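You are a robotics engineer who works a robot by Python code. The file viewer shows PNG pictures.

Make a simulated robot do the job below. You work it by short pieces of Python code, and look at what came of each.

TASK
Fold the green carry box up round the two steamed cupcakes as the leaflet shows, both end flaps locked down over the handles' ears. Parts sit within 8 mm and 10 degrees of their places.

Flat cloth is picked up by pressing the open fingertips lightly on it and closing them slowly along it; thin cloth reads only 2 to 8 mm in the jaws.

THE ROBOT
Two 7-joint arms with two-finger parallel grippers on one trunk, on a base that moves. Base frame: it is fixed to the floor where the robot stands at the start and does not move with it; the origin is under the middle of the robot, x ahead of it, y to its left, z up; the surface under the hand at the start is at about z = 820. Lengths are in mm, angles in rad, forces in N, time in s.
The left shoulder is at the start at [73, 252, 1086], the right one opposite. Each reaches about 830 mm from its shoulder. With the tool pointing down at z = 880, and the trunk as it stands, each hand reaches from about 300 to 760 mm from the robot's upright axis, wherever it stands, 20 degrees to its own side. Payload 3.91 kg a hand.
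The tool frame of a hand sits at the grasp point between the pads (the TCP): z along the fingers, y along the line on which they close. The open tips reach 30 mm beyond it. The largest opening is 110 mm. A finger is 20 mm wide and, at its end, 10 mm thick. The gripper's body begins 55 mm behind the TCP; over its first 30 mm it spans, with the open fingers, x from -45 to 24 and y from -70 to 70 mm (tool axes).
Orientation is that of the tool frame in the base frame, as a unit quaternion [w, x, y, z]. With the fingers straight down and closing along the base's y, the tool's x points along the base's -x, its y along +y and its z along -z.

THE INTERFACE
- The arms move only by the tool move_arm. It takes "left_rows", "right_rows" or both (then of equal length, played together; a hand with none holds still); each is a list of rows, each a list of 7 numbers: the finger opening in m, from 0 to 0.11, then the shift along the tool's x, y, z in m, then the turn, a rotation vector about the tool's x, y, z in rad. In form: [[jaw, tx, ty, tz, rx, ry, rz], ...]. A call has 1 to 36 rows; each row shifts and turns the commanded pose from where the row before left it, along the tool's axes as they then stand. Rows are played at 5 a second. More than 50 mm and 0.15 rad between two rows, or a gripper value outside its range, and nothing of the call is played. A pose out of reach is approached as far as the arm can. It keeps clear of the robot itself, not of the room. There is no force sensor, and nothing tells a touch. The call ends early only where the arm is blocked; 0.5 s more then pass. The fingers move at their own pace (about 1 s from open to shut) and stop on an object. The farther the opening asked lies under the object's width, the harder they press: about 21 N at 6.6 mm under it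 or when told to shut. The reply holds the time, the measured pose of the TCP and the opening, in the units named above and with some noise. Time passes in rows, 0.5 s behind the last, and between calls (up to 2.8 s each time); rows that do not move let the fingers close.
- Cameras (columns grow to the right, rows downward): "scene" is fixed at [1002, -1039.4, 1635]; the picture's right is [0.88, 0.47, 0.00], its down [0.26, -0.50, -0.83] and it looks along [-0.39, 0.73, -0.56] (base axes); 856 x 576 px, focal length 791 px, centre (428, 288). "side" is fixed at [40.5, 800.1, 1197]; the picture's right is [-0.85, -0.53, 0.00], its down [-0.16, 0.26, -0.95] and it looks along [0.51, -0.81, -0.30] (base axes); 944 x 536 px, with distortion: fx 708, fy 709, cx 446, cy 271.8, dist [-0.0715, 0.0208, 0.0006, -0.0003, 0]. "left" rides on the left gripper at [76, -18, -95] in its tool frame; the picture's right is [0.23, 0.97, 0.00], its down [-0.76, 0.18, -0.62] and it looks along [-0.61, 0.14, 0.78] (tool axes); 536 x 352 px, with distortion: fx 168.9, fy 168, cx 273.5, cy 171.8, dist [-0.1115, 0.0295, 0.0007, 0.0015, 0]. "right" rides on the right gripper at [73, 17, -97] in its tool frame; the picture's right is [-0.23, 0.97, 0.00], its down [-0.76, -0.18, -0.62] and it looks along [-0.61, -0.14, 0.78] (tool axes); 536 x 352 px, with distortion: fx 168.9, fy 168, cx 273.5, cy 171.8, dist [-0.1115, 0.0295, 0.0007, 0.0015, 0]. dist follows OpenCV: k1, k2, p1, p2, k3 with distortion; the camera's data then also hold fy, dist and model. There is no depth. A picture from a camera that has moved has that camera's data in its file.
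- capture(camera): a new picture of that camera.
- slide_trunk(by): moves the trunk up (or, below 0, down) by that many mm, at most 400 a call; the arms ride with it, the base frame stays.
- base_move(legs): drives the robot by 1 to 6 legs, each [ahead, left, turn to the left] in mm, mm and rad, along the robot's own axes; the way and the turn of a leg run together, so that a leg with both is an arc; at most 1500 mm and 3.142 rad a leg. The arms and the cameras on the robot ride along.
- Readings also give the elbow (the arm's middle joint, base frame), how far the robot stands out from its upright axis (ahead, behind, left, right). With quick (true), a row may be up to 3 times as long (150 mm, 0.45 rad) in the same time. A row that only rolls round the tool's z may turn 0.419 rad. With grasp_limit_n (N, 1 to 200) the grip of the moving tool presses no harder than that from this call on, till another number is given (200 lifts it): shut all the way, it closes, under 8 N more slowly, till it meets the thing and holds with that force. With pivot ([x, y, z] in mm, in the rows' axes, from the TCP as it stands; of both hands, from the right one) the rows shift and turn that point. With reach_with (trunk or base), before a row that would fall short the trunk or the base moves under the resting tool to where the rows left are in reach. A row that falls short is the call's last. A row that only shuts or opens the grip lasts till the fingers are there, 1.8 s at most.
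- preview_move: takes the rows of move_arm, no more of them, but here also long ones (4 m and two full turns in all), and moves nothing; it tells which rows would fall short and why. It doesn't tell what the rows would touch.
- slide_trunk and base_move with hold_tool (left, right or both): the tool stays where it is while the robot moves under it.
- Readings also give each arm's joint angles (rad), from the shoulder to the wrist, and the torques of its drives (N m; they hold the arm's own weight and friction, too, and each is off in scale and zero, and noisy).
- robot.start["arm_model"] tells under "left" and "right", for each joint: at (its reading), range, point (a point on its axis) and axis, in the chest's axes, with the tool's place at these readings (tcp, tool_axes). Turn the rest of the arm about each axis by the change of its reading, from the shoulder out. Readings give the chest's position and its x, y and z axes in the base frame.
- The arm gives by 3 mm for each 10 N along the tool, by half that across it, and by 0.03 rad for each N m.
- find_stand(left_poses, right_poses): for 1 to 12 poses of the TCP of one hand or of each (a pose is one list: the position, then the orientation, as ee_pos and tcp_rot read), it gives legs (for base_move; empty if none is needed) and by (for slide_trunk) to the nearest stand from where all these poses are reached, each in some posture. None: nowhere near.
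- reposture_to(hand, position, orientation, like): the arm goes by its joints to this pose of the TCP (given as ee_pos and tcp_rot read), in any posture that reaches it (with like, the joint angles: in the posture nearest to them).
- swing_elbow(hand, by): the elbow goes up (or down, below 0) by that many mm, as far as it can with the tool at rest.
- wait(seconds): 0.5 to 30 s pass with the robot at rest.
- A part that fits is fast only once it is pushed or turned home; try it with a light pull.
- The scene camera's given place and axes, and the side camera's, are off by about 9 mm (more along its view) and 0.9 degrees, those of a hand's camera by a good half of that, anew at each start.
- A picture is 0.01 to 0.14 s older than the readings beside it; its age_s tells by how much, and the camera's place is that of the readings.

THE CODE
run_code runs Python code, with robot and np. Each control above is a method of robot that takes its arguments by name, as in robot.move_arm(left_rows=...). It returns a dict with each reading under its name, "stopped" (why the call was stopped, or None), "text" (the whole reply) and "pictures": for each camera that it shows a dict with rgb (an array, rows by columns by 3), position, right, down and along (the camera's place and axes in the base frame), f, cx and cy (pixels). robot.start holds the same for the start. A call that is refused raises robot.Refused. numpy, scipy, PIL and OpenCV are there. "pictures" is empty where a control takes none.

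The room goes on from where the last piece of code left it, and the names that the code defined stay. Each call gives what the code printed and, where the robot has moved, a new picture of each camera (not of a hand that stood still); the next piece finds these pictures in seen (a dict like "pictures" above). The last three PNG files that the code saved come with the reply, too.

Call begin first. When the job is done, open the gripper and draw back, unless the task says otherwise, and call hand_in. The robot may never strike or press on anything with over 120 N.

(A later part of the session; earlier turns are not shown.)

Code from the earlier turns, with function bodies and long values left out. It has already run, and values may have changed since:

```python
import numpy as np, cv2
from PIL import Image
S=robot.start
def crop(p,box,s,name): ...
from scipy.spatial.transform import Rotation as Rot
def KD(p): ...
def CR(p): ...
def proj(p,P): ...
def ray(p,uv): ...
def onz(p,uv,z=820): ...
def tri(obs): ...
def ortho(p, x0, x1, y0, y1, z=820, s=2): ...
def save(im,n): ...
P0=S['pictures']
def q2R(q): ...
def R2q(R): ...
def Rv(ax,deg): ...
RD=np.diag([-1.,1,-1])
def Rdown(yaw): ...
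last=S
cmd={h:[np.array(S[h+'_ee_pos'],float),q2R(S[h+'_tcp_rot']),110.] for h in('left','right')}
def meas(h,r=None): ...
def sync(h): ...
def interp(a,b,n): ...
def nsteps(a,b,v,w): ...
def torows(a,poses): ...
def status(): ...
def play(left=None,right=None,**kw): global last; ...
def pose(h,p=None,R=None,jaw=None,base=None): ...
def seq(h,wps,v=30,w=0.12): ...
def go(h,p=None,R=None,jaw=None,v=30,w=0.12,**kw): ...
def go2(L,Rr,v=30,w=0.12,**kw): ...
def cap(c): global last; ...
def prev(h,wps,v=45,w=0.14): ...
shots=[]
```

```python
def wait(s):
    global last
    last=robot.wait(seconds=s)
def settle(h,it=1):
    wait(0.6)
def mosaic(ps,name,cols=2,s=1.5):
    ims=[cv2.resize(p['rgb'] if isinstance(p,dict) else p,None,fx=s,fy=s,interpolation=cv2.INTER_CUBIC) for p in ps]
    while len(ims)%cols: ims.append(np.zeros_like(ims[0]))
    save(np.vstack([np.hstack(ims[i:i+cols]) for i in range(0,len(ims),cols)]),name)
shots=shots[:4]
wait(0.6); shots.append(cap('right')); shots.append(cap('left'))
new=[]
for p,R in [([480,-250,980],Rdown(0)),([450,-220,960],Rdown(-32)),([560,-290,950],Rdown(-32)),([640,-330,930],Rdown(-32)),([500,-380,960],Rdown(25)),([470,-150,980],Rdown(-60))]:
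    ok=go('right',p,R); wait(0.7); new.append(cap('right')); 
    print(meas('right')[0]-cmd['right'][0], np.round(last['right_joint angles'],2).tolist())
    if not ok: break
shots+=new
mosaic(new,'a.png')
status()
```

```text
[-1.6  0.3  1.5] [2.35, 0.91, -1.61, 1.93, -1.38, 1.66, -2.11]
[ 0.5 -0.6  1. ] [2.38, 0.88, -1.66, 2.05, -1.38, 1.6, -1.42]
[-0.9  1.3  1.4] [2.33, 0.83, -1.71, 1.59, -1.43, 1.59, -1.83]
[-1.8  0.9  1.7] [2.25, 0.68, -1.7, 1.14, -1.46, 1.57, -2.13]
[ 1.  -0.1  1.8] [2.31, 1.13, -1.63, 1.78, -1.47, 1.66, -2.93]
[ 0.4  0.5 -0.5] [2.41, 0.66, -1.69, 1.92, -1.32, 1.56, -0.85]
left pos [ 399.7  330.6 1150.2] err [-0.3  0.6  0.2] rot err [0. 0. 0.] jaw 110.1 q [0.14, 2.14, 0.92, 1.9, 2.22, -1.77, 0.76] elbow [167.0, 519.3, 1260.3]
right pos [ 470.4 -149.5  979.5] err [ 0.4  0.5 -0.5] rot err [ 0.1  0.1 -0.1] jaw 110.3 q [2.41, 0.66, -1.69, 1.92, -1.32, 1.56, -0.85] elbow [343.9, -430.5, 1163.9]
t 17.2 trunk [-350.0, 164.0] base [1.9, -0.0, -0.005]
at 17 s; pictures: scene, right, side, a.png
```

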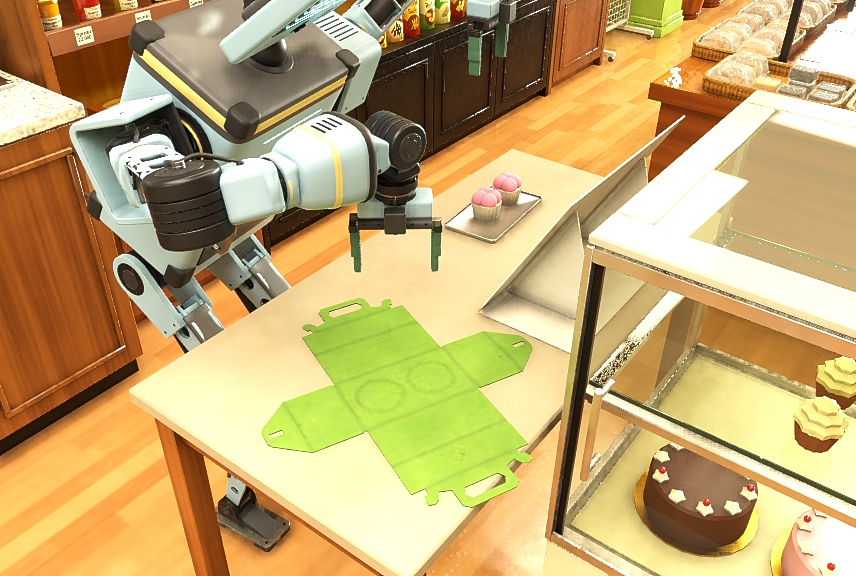

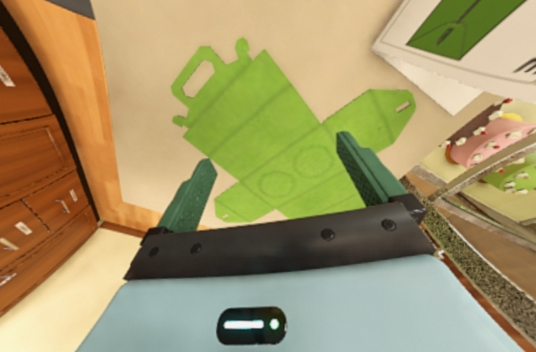

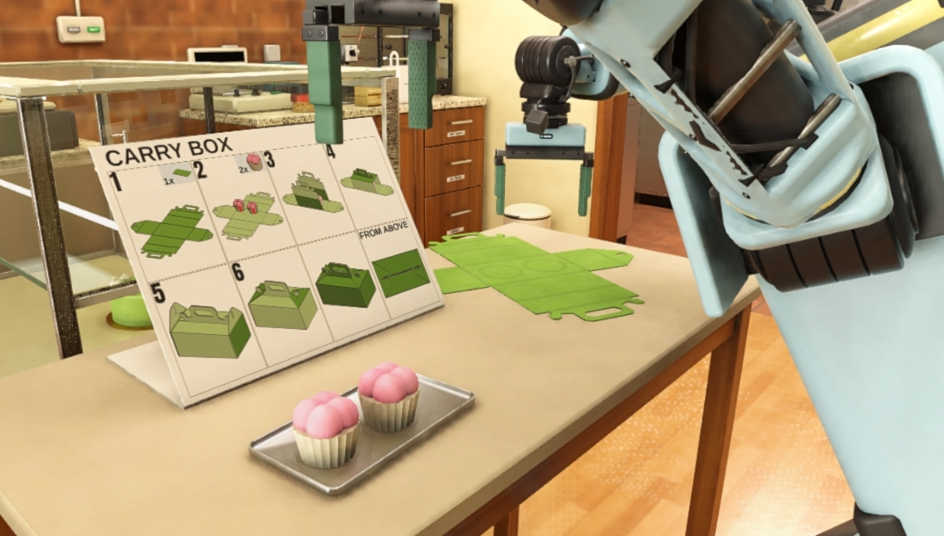

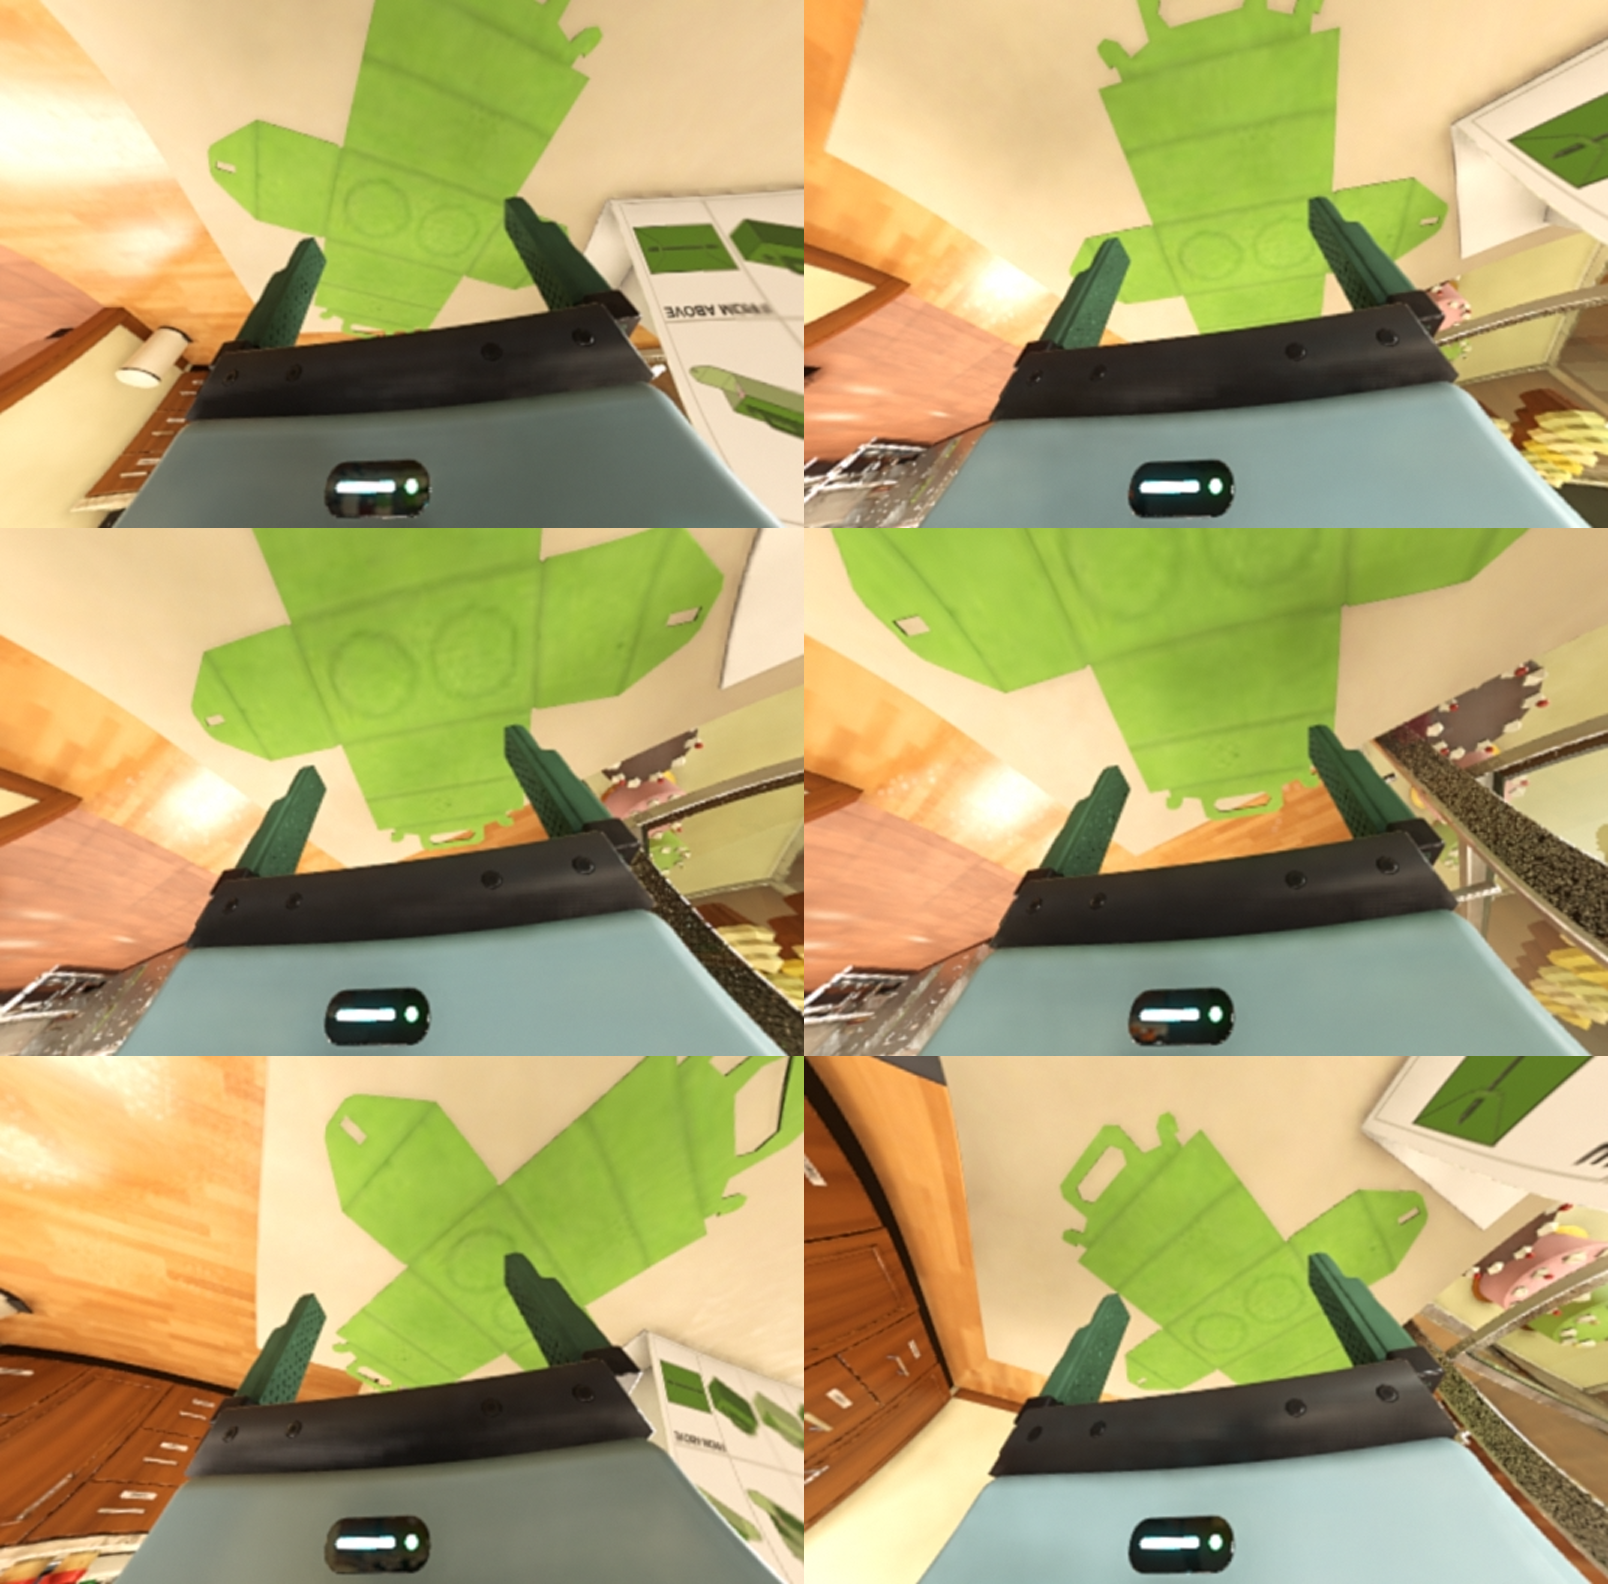

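```python
go('right',[430,-420,1050],Rdown(0))
new=[]
for p,R in [([450,250,980],Rdown(0)),([430,60,1000],Rdown(-20)),([450,-120,980],Rdown(-45)),([520,-190,960],Rdown(-30)),([440,-100,960],Rdown(0)),([440,100,1020],Rdown(0)@Rv([0,1,0],-40))]:
    ok=go('left',p,R); wait(0.7); new.append(cap('left')); 
    print(meas('left')[0]-cmd['left'][0], np.round(last['left_joint angles'],2).tolist())
    if not ok: break
shots+=new
mosaic(new,'a.png')
status()
```

```text
[ 1.3 -1.  -0.8] [-0.22, 2.33, 0.83, 2.04, 2.02, -1.27, 0.96]
[ 6.  53.5 -6.4] [-0.79, 2.56, 1.59, 1.99, 1.81, -1.63, 1.16]
[-12.3 232.3  15.1] [-0.79, 2.56, 1.59, 1.98, 1.81, -1.63, 1.16]
[-79.7 302.6  35.4] [-0.8, 2.56, 1.59, 1.98, 1.81, -1.62, 1.16]
[-102.9  273.4   34.5] [-0.7, 2.3, 1.58, 2.39, 1.91, -1.58, 1.83]
[-114.5  112.5  -12.3] [-0.61, 2.17, 1.6, 2.51, 1.88, -1.64, 1.82]
left pos [ 325.5  212.5 1007.7] err [-114.5  112.5  -12.3] rot err [-4.7 31.4 15.6] jaw 110.1 q [-0.61, 2.17, 1.6, 2.51, 1.88, -1.64, 1.82] elbow [266.1, 509.5, 1169.6]
right pos [ 429.1 -418.4 1049.2] err [-0.9  1.6 -0.8] rot err [ 0.3  0.  -0.1] jaw 110.3 q [2.48, 1.31, -1.53, 1.9, -1.34, 1.91, -2.51] elbow [179.2, -567.8, 1126.1]
t 30.4 trunk [-350.0, 164.0] base [1.9, -0.0, -0.005]
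at 30 s; pictures: scene, right, left, side, a.png
```

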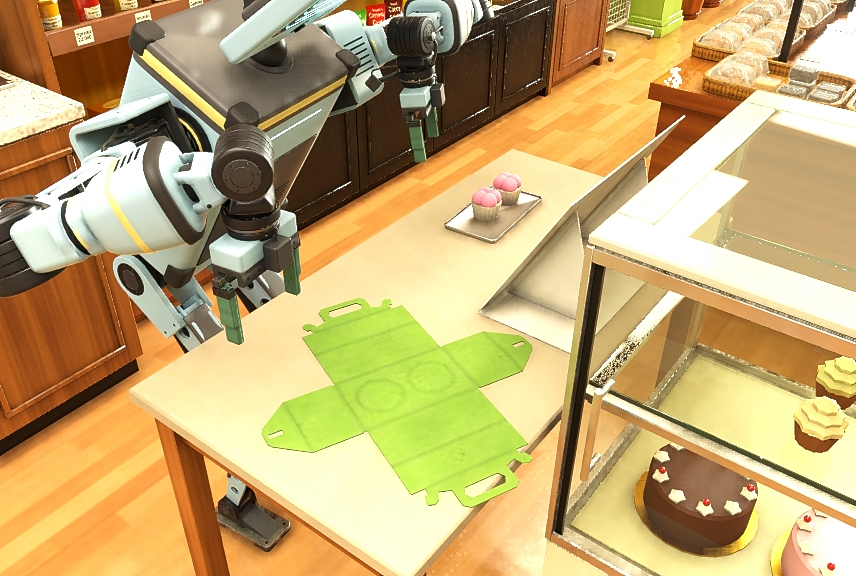

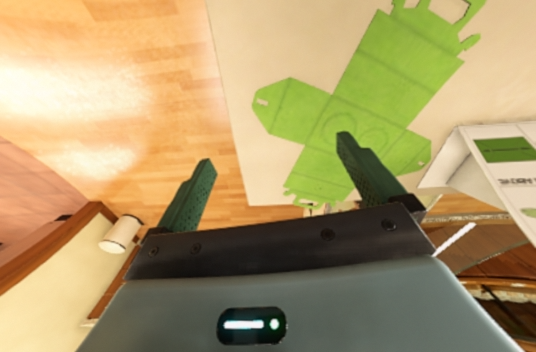

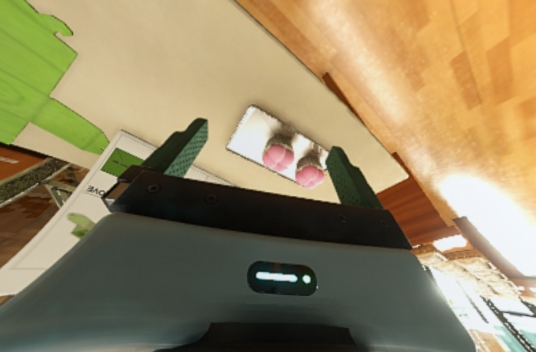

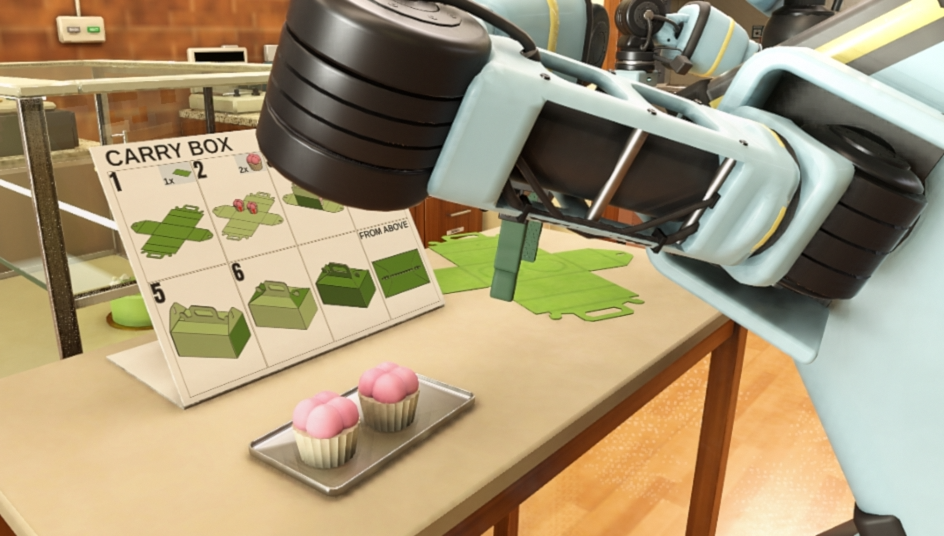

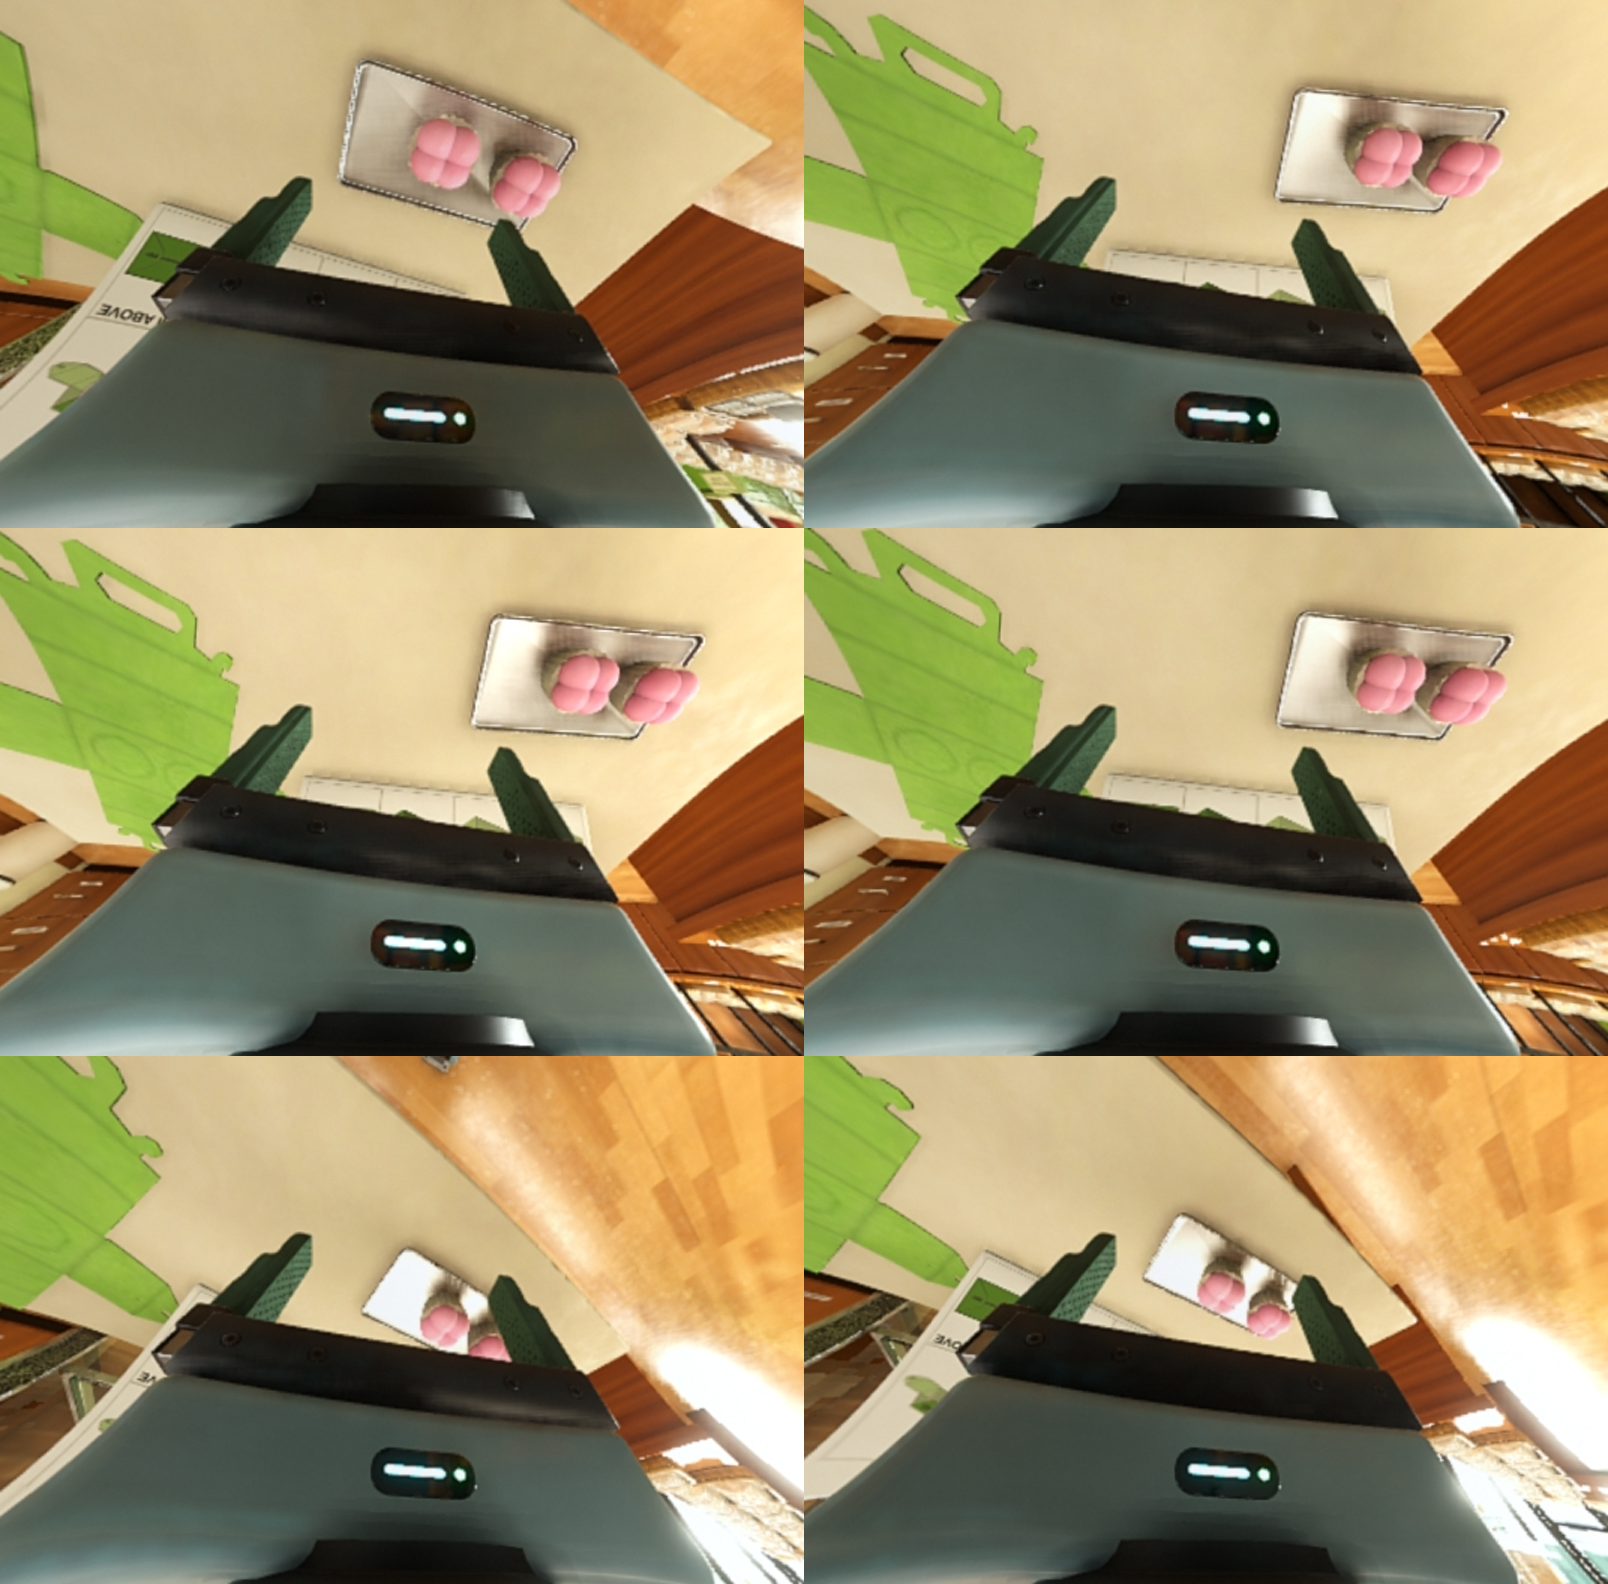

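```python
print(last['text'])
sync('left')
r=robot.preview_move(left_rows=[[0.11,0,-0.3,0,0,0,0]]); print(r['text']); print(r.keys())
AM=S['arm_model']
def chest(r=None):
    r=r or last; return np.array(r['chest position'],float),np.array(r['chest axes'],float).T
def fk(h,q,ch=None,full=False):
    m=AM[h]; R=np.eye(3); t=np.zeros(3); pts=[];axs=[]
    for i in range(7):
        a=np.array(m['axis'][i]);a/=np.linalg.norm(a); p=np.array(m['point'][i])
        pts.append(R@p+t); axs.append(R@a)
        Ri=Rot.from_rotvec(a*(q[i]-m['at'][i])).as_matrix()
        t=R@(p-Ri@p)+t; R=R@Ri
    cp,cR=ch or chest()
    P=cR@(R@np.array(m['tcp'])+t)+cp; RR=cR@R@np.array(m['tool_axes']).T
    if full: return P,RR,np.array(pts)@cR.T+cp,np.array(axs)@cR.T
    return P,RR
for h in('left','right'):
    P,RR,pts,axs=fk(h,last[h+'_joint angles'],full=True); print(P,meas(h)[0]); print(np.degrees(Rot.from_matrix(RR@meas(h)[1].T).as_rotvec())); print(pts)
print(chest())
```

```text
t: 30.4
left_ee_pos: [325.5, 212.5, 1007.7]
left_tcp_rot: [0.072, -0.14, 0.987, 0.008]
left_opening: 110.1
left_joint angles: [-0.611, 2.166, 1.604, 2.51, 1.88, -1.637, 1.822]
left_joint torques: [10.96, 2.91, 5.28, -1.98, -0.27, -0.1, -0.06]
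left_elbow: [266.1, 509.5, 1169.6]
right_ee_pos: [429.1, -418.4, 1049.2]
right_tcp_rot: [0.0, 0.001, 1.0, 0.003]
right_opening: 110.3
right_joint angles: [2.482, 1.309, -1.531, 1.895, -1.337, 1.913, -2.51]
right_joint torques: [11.83, -3.57, 7.07, -0.87, -0.06, 0.1, -0.02]
right_elbow: [179.2, -567.8, 1126.1]
trunk travel left (down, up): [-350.0, 164.0]
robot x, y, heading: [1.9, -0.0, -0.005]
stands out: [481.0, 307.0, 575.0, 633.0]
chest position: [54.8, 0.6, 1095.4]
chest axes: [[0.8589, 0.0, -0.5121], [0.0, 1.0, 0.0], [0.5121, 0.0, 0.8589]]
left hand would fall short: row 1 (row 1: joint 2 at its end (1 is at the shoulder); short by 190.0 mm and 0.0 rad; another posture of the arm reaches the last pose; with reach_with the robot looks for a place from which the rows are in reach)
dict_keys(['stopped', 'text', 'left hand would fall short', 'pictures'])
[ 325.3  212.5 1007.7] [ 325.5  212.5 1007.7]
[0.1 0.1 0.1]
[[  72.   182.6 1085.2]
 [  72.   252.6 1085.2]
 [ 123.1  335.3 1108.1]
 [ 264.4  511.4 1172.6]
 [ 293.9  414.3 1188.9]
 [ 299.1  205.5 1195.7]
 [ 306.7  207.5 1141.3]]
[ 427.9 -419.2 1048.8] [ 429.1 -418.4 1049.2]
[-0. -0.  0.]
[[  72.  -181.4 1085.2]
 [  72.  -251.4 1085.2]
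 [  96.  -347.9 1094.5]
 [ 178.7 -565.1 1128.3]
 [ 268.9 -535.8 1168. ]
 [ 427.8 -420.3 1238.7]
 [ 427.8 -420.  1183.8]]
(array([  54.8,    0.6, 1095.4]), array([[ 0.9,  0. ,  0.5],
       [ 0. ,  1. ,  0. ],
       [-0.5,  0. ,  0.9]]))
at 30 s; pictures: scene, side
```

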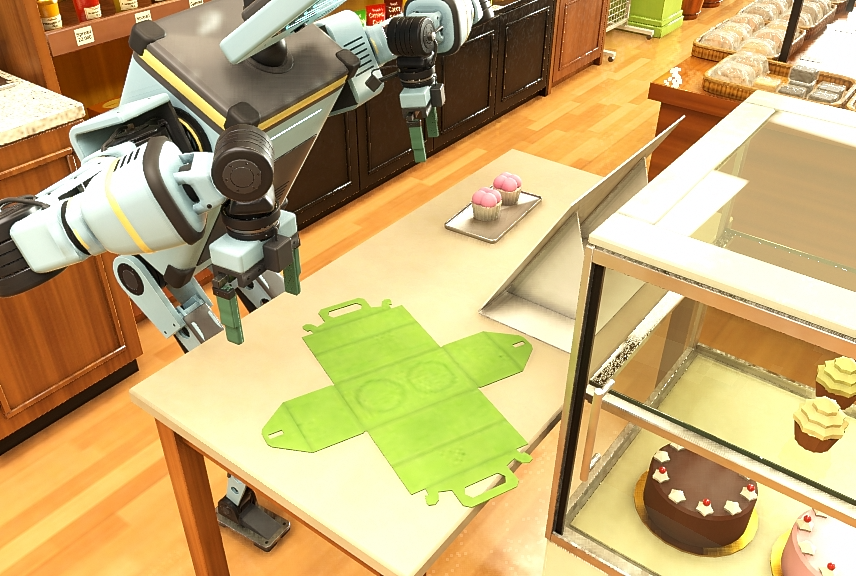

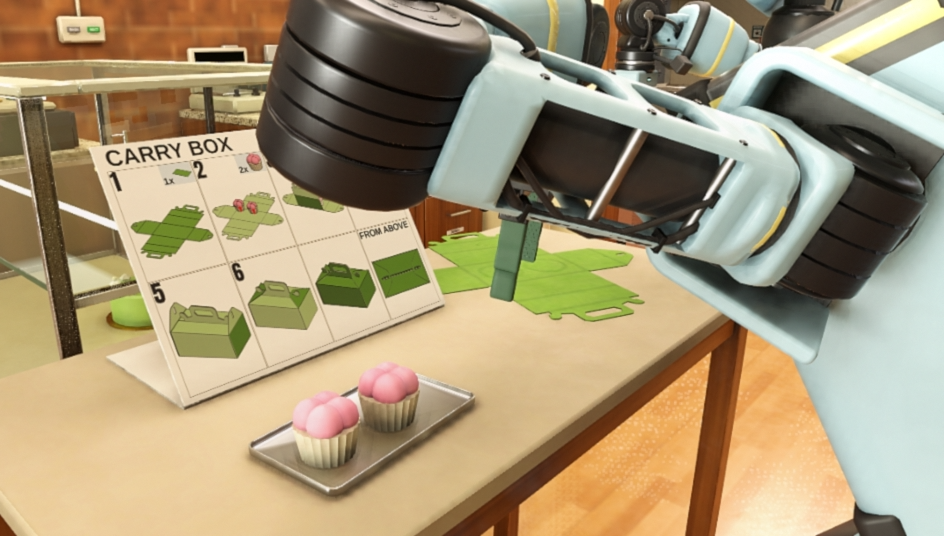

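```python
from scipy.optimize import least_squares
def ik(h,P,R,q0,ch=None,wq=1.0):
    rg=np.array(AM[h]['range']); q0=np.clip(np.array(q0,float),rg[:,0]+1e-3,rg[:,1]-1e-3)
    ch=ch or chest()
    def f(q):
        p,r=fk(h,q,ch); return np.r_[p-P,300*Rot.from_matrix(r@R.T).as_rotvec(),wq*(q-q0)]
    s=least_squares(f,q0,bounds=(rg[:,0],rg[:,1]),max_nfev=60)
    return s.x,float(np.linalg.norm(s.fun[:6]))
rng=np.random.default_rng(0)
def allik(h,P,R,n=25,ch=None):
    rg=np.array(AM[h]['range']);out=[]
    for i in range(n):
        q,e=ik(h,np.array(P,float),R,rng.uniform(rg[:,0],rg[:,1]),ch,0.05)
        if e<1: out.append(q)
    return out
for q in allik('left',[430,280,1080],Rdown(0),30):
    print(np.round(q,2).tolist(),fk('left',q,full=True)[2][3])
```

```text
[-0.26, 2.17, 1.2, 1.97, -1.08, 1.67, -2.2] [ 230.8  511.3 1224.8]
[2.39, 0.99, -1.33, 1.97, -1.22, 1.94, -2.07] [ 269.1  514.4 1150.2]
[0.21, 2.44, 0.54, 1.97, -0.79, 1.32, -2.45] [ 182.5  455.4 1326.6]
[0.26, 2.52, 0.44, 1.97, 2.43, -1.25, 0.61] [ 174.1  435.3 1345.6]
[2.36, 0.98, -1.29, 1.97, -1.23, 1.96, -2.07] [ 271.8  513.6 1145. ]
[2.28, 0.97, -1.18, 1.97, 1.89, -2.01, 1.09] [ 278.7  510.9 1131.7]
[2.29, 0.97, -1.2, 1.97, 1.89, -2.0, 1.09] [ 277.9  511.2 1133.2]
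[0.07, 2.31, 0.76, 1.97, 2.22, -1.45, 0.8] [ 199.7  484.8 1288.6]
[2.28, 0.97, -1.18, 1.97, -1.25, 2.01, -2.05] [ 278.9  510.8 1131.7]
[-0.1, 2.22, 1.0, 1.97, -1.02, 1.58, -2.25] [ 217.3  502.8 1252.2]
[-0.45, 2.14, 1.43, 1.97, 2.01, -1.77, 1.0] [ 245.4  516.  1195.6]
[-0.86, 2.17, 1.96, 1.97, 1.89, -2.01, 1.09] [ 278.7  510.9 1131.7]
at 30 s; pictures: none, as the robot has not moved
```

```python
def play(left=None,right=None,**kw):
    global last
    P={h:v for h,v in(('left',left),('right',right)) if v}
    n=max(len(v) for v in P.values())
    for h in P: P[h]=list(P[h])+[P[h][-1]]*(n-len(P[h]))
    for i in range(0,n,36):
        args={h+'_rows':torows(cmd[h],P[h][i:i+36]) for h in P}
        last=robot.move_arm(**args,**kw)
        for h in P: b=P[h][i:i+36][-1]; cmd[h]=[b[0].copy(),b[1].copy(),b[2]]
        extra={k:v for k,v in last.items() if k not in S and k!='pictures'}
        if extra: print('EXTRA',extra)
        if last['stopped'] or any('short' in k for k in extra):
            print('STOPPED',last['stopped'])
            for h in P: sync(h)
            return False
        for h in P:
            e=np.linalg.norm(meas(h)[0]-cmd[h][0])
            if e>12: print('BIG ERROR',h,e,last['text']); return False
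    return True
ok=go('left',[380,300,1120],Rdown(0)); status()
if ok:
    try:
        last=robot.reposture_to(hand='left',position=[400,300,1100],orientation=R2q(Rdown(0)),like=[2.39,0.99,-1.33,1.97,-1.22,1.94,-2.07])
        print(last['text']); cmd['left'][0]=np.array([400,300,1100.]); cmd['left'][1]=Rdown(0)
    except robot.Refused as e: print('refused',e)
status()
```

```text
EXTRA {"left joints allow a turn about the tool's z of": [4.014, -2.094]}
left pos [ 381.1  299.5 1121.4] err [ 1.1 -0.5  1.4] rot err [-0.2  0.1 -0. ] jaw 110.1 q [-0.3, 2.05, 1.45, 2.05, 2.13, -1.87, 1.03] elbow [209.7, 532.3, 1203.9]
right pos [ 429.  -418.5 1049.4] err [-1.   1.5 -0.6] rot err [ 0.3 -0.1 -0.1] jaw 110.3 q [2.48, 1.31, -1.53, 1.9, -1.34, 1.91, -2.51] elbow [179.1, -565.1, 1128.1]
t 31.9 trunk [-350.0, 164.0] base [1.9, -0.0, -0.005]
t: 38.8
left_ee_pos: [399.5, 299.9, 1099.3]
left_tcp_rot: [0.001, -0.001, 1.0, -0.001]
left_opening: 110.1
left_joint angles: [2.564, 1.087, -1.456, 2.039, -1.122, 1.922, -2.094]
left_joint torques: [12.53, -4.45, 7.19, -1.69, -0.01, 0.13, -0.04]
left_elbow: [236.1, 532.9, 1172.3]
right_ee_pos: [428.9, -418.5, 1048.8]
right_tcp_rot: [0.0, 0.001, 1.0, 0.002]
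right_opening: 110.3
right_joint angles: [2.491, 1.311, -1.555, 1.899, -1.339, 1.902, -2.513]
right_joint torques: [12.14, -3.41, 7.49, -0.94, 0.03, 0.22, 0.01]
right_elbow: [177.0, -563.2, 1131.7]
trunk travel left (down, up): [-350.0, 164.0]
robot x, y, heading: [1.9, -0.0, -0.005]
stands out: [481.0, 306.0, 602.0, 633.0]
chest position: [55.8, -0.7, 1098.9]
chest axes: [[0.8607, 0.0, -0.509], [0.0, 1.0, 0.0], [0.509, 0.0, 0.8607]]
left pos [ 399.5  299.9 1099.3] err [-0.5 -0.1 -0.7] rot err [-0.1 -0.1  0.1] jaw 110.1 q [2.56, 1.09, -1.46, 2.04, -1.12, 1.92, -2.09] elbow [236.1, 532.9, 1172.3]
right pos [ 428.9 -418.5 1048.8] err [-1.1  1.5 -1.2] rot err [ 0.2  0.  -0.1] jaw 110.3 q [2.49, 1.31, -1.56, 1.9, -1.34, 1.9, -2.51] elbow [177.0, -563.2, 1131.7]
t 38.8 trunk [-350.0, 164.0] base [1.9, -0.0, -0.005]
at 39 s; pictures: scene, left, side
```

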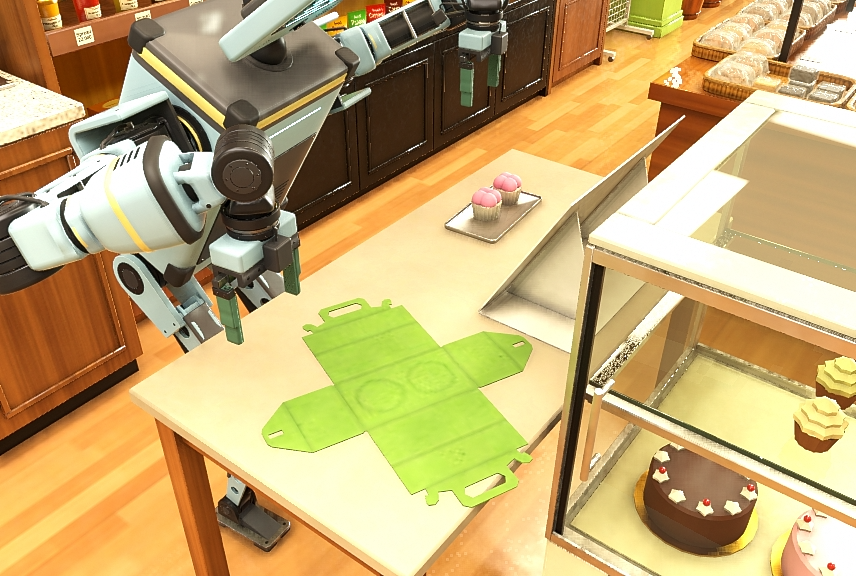

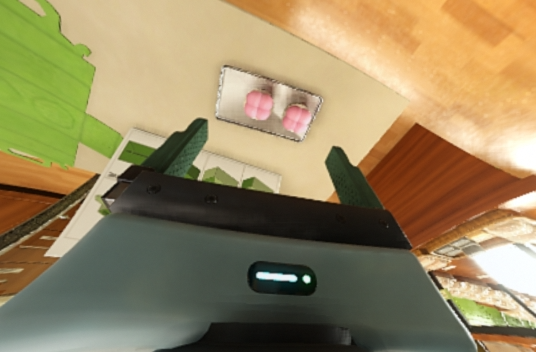

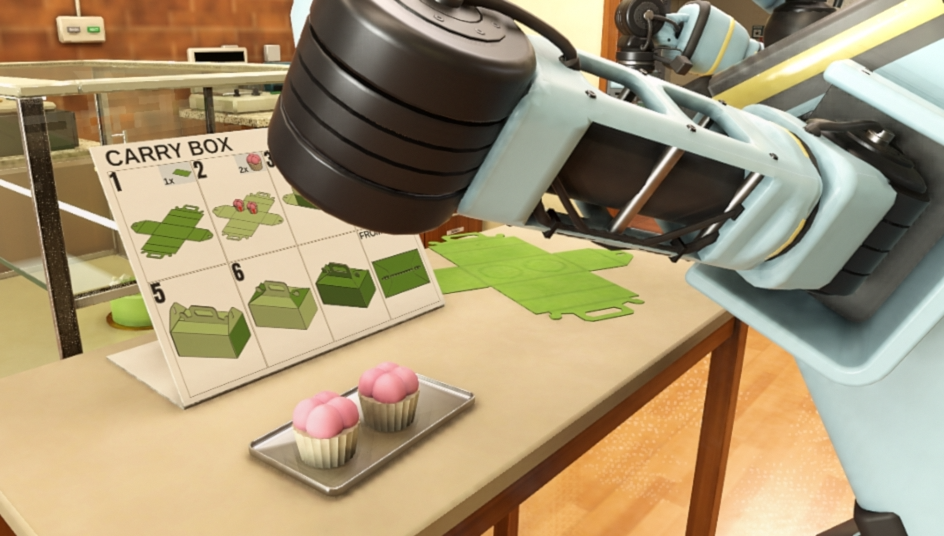

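```python
_play=play
def play(left=None,right=None,**kw):
    global last
    P={h:v for h,v in(('left',left),('right',right)) if v}
    n=max(len(v) for v in P.values())
    for h in P: P[h]=list(P[h])+[P[h][-1]]*(n-len(P[h]))
    for i in range(0,n,36):
        args={h+'_rows':torows(cmd[h],P[h][i:i+36]) for h in P}
        last=robot.move_arm(**args,**kw)
        for h in P: b=P[h][i:i+36][-1]; cmd[h]=[b[0].copy(),b[1].copy(),b[2]]
        extra={k:v for k,v in last.items() if k not in S and k!='pictures' and 'joints allow' not in k}
        if extra: print('EXTRA',extra)
        if last['stopped'] or any('short' in k for k in extra):
            print('STOPPED',last['stopped'])
            for h in P: sync(h)
            return False
        for h in P:
            e=np.linalg.norm(meas(h)[0]-cmd[h][0])
            if e>12: print('BIG ERROR',h,e,last['text']); return False
    return True
shots=[s for s in shots]
new=[]
for p,R in [([440,60,1000],Rdown(-20)),([450,-80,990],Rdown(-45)),([500,-150,970],Rdown(-30)),([440,-100,960],Rdown(0)),([450,-120,1000],Rdown(-80))]:
    t=prev('left',[(p,R)]); print(t)
    if 'would fall short' in t and 'none' not in t.lower(): continue
    ok=go('left',p,R); wait(0.7); new.append(cap('left')); 
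    print(meas('left')[0]-cmd['left'][0], np.round(last['left_joint angles'],2).tolist())
    if not ok: break
shots+=new
if new: mosaic(new,'a.png')
status()
```

```text
every row is in reach
[1.  1.  0.9] [2.37, 0.43, -1.55, 1.87, -1.3, 1.62, -2.03]
every row is in reach
[-0.8 -1.4 -0.5] [2.32, 0.0, -1.54, 1.49, -1.36, 1.62, -2.43]
left hand would fall short: row 1 (row 1: the arm would meet the robot's body; short by 18.0 mm and 0.052 rad; no clear posture reaches the last pose from here; it does with the base 100.0 mm ahead and 0.0 to the left; it does with the tool turned by [-0.227, 0.122, 0.0] rad about the base axes; with reach_with the robot looks for a place from which the rows are in reach)
every row is in reach
[0.4 0.5 0.3] [2.33, -0.05, -1.64, 1.48, -1.34, 1.52, -1.62]
every row is in reach
[-1.9  2.5 -2.1] [2.2, -0.13, -1.38, 1.35, -1.51, 1.77, -3.01]
left pos [ 448.1 -117.5  997.9] err [-1.9  2.5 -2.1] rot err [0.1 0.1 1.6] jaw 110.1 q [2.2, -0.13, -1.38, 1.35, -1.51, 1.77, -3.01] elbow [396.6, 182.8, 1127.5]
right pos [ 429.1 -418.5 1049.2] err [-0.9  1.5 -0.8] rot err [ 0.3  0.  -0.1] jaw 110.3 q [2.49, 1.31, -1.55, 1.9, -1.34, 1.9, -2.51] elbow [178.1, -568.7, 1132.4]
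t 49.9 trunk [-350.0, 164.0] base [1.9, -0.0, -0.005]
at 50 s; pictures: scene, left, side, a.png
```

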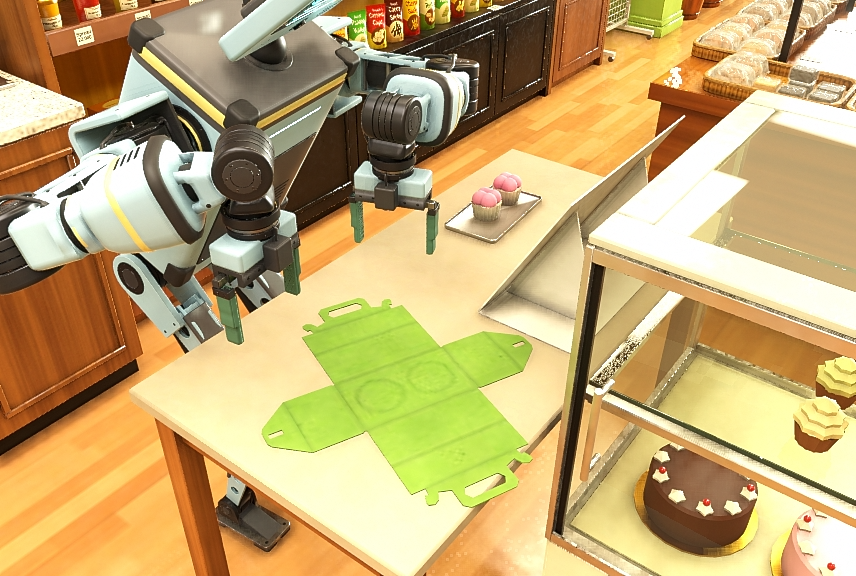

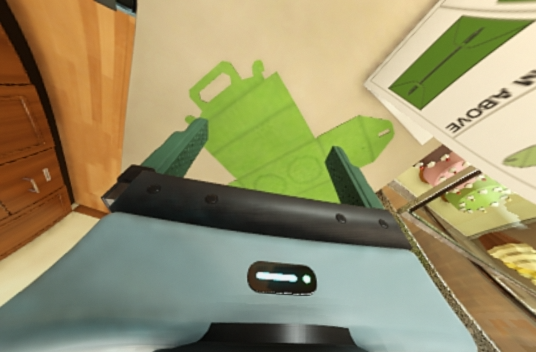

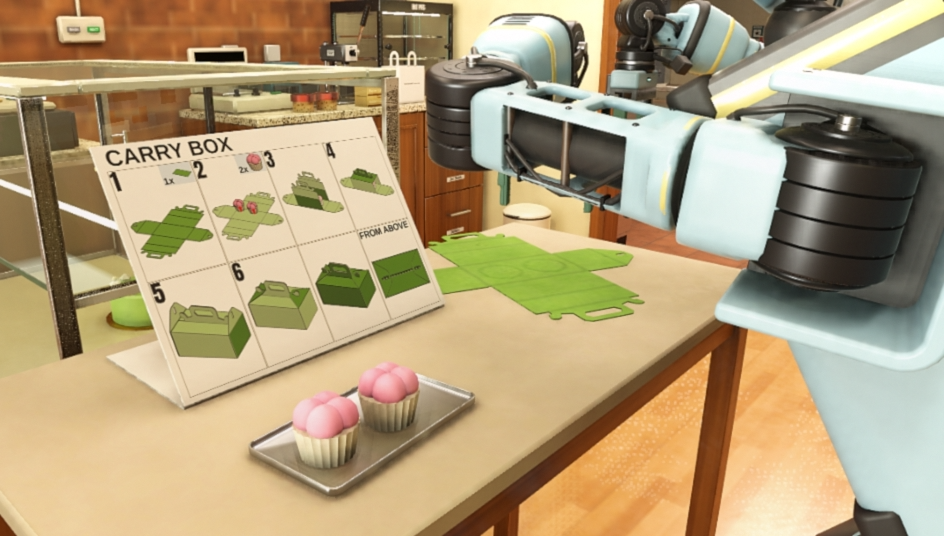

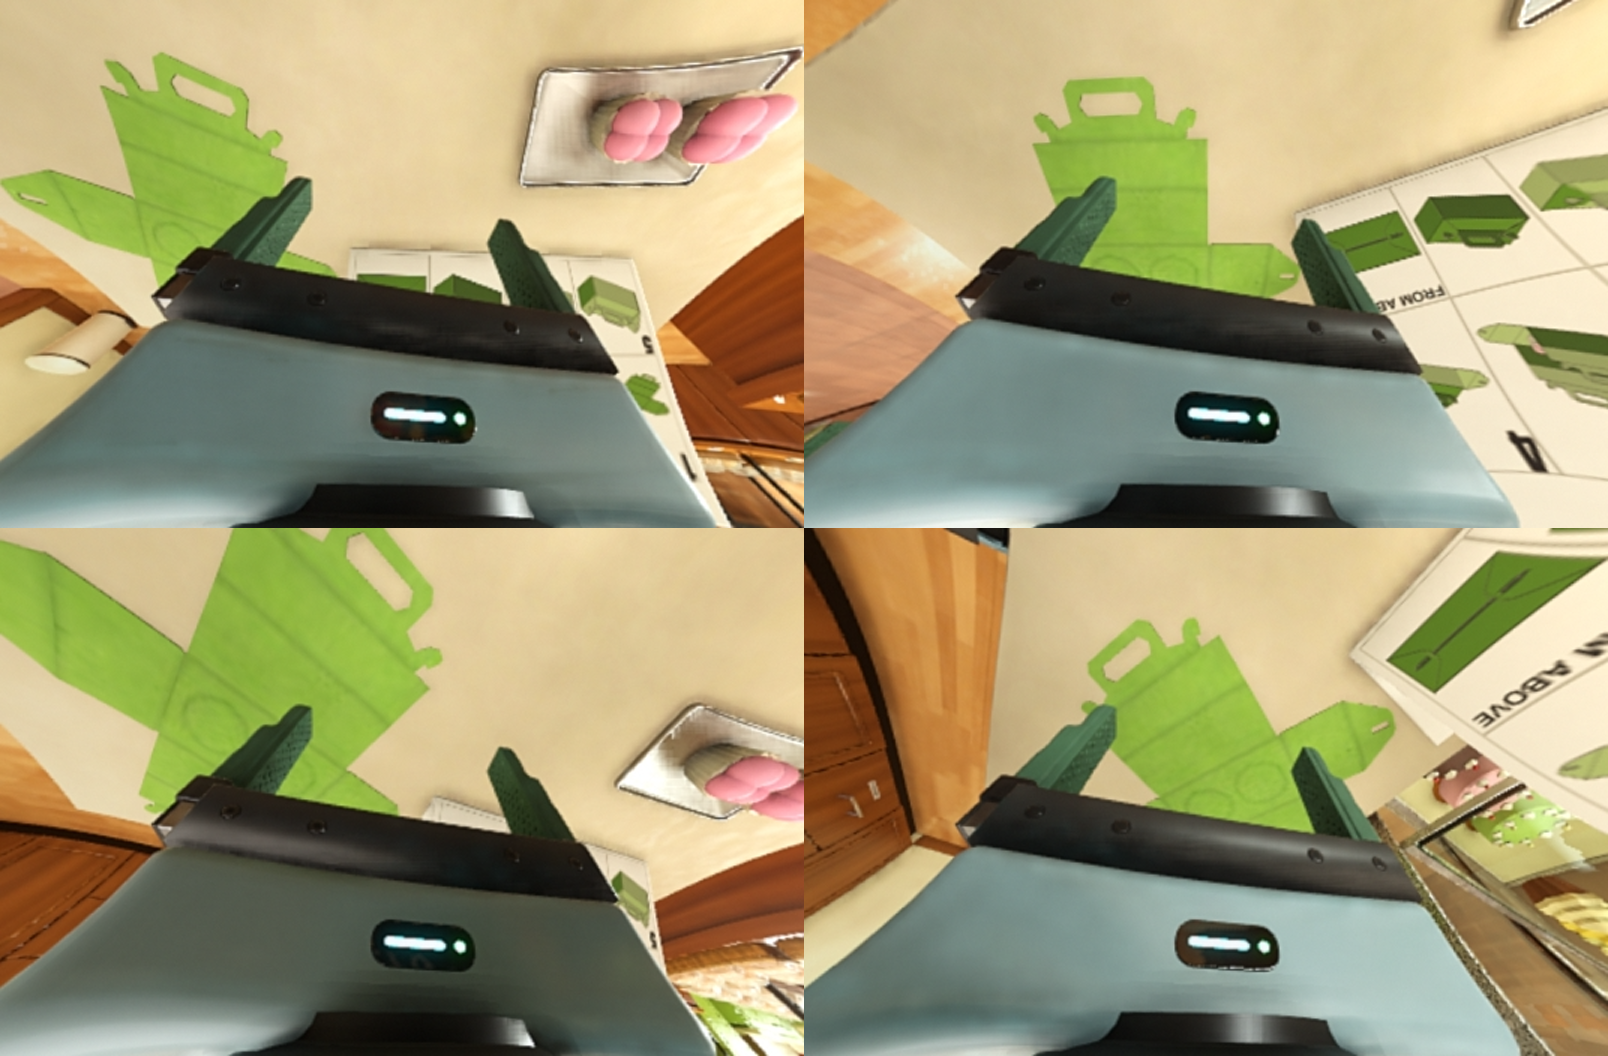

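```python
go('left',[440,60,1030],Rdown(-20))
def fastproj(p,P):
    K,D=KD(p); c=(np.atleast_2d(P)-np.array(p['position']))@CR(p).T
    n=c[:,:2]/np.maximum(c[:,2:],1e-3); r2=np.minimum((n**2).sum(1),9)
    f=1+D[0]*r2+D[1]*r2**2
    u=n[:,0]*f+2*D[2]*n[:,0]*n[:,1]+D[3]*(r2+2*n[:,0]**2); v=n[:,1]*f+D[2]*(r2+2*n[:,1]**2)+2*D[3]*n[:,0]*n[:,1]
    u=u*K[0,0]+K[0,2]; v=v*K[1,1]+K[1,2]; u[c[:,2]<1]=-1000
    return np.c_[u,v]
def rect(p,O,U,V,u0,u1,v0,v1,s=3,g=20):
    # right=U, up=V
    us=np.arange(u0,u1,1/s); vs=np.arange(v1,v0,-1/s)
    Vv,Uu=np.meshgrid(vs,us,indexing='ij'); P=np.array(O)+Uu.reshape(-1,1)*np.array(U)+Vv.reshape(-1,1)*np.array(V)
    uv=fastproj(p,P)
    im=np.ascontiguousarray(cv2.remap(p['rgb'],uv[:,0].reshape(Uu.shape).astype('f4'),uv[:,1].reshape(Uu.shape).astype('f4'),cv2.INTER_CUBIC))
    if g:
      for u in range(int(np.ceil(u0/g)*g),int(u1)+1,g):
        cv2.putText(im,str(u),(int((u-u0)*s)-12,12),0,0.38,(0,0,255),1)
        for v in range(int(np.ceil(v0/g)*g),int(v1)+1,g): cv2.circle(im,(int(round((u-u0)*s)),int(round((v1-v)*s))),1,(0,0,255),-1)
      for v in range(int(np.ceil(v0/g)*g),int(v1)+1,g): cv2.putText(im,str(v),(0,int((v1-v)*s)+4),0,0.38,(0,0,255),1)
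    return im
for i,s in enumerate(shots): print(i,s['cam'],s['position'])
th=np.radians(-32.7); ex=np.array([np.cos(th),np.sin(th),0]); ey=np.array([-np.sin(th),np.cos(th),0]); ez=np.array([0,0,1.])
save(rect(shots[2],[540,-237,821],-ey,ex,-260,260,-270,270,s=2.4),'a.png')
save(rect(shots[6],[552,-268,821],-ey,ex,-260,260,-270,270,s=2.4),'b.png')
save(rect(shots[11],[552,-268,821],-ey,ex,-120,120,-270,-130,s=6,g=10),'c.png')
```

```text
0 left [ 403.5  273.8 1160.2]
1 right [ 342.9 -100.9 1210.5]
2 scene [ 1002.  -1039.4  1635. ]
3 side [  40.5  800.1 1197. ]
4 right [ 405.1 -233.4 1177.6]
5 left [ 324.4  313.1 1245.7]
6 right [ 404.7 -234.3 1077.9]
7 right [ 396.6 -167.5 1057.6]
8 right [ 506.4 -236.3 1048.9]
9 right [ 585.6 -275.9 1027.2]
10 right [ 427.8 -395.  1057.1]
11 right [ 449.6  -79.9 1075.1]
12 left [ 376.   231.9 1073.6]
13 left [ 357.9  113.5 1088.7]
14 left [ 359.8  113.  1087.8]
15 left [ 360.8  114.2 1088. ]
16 left [ 269.7  135.8 1089.7]
17 left [ 246.8  171.2 1090.9]
18 left [ 364.3   70.2 1097.2]
19 left [ 383.6  -38.9 1084.4]
20 left [ 363.9 -117.6 1054.3]
21 left [ 417.2  -47.5 1093.6]
at 52 s; pictures: scene, left, side, a.png, b.png, c.png
```

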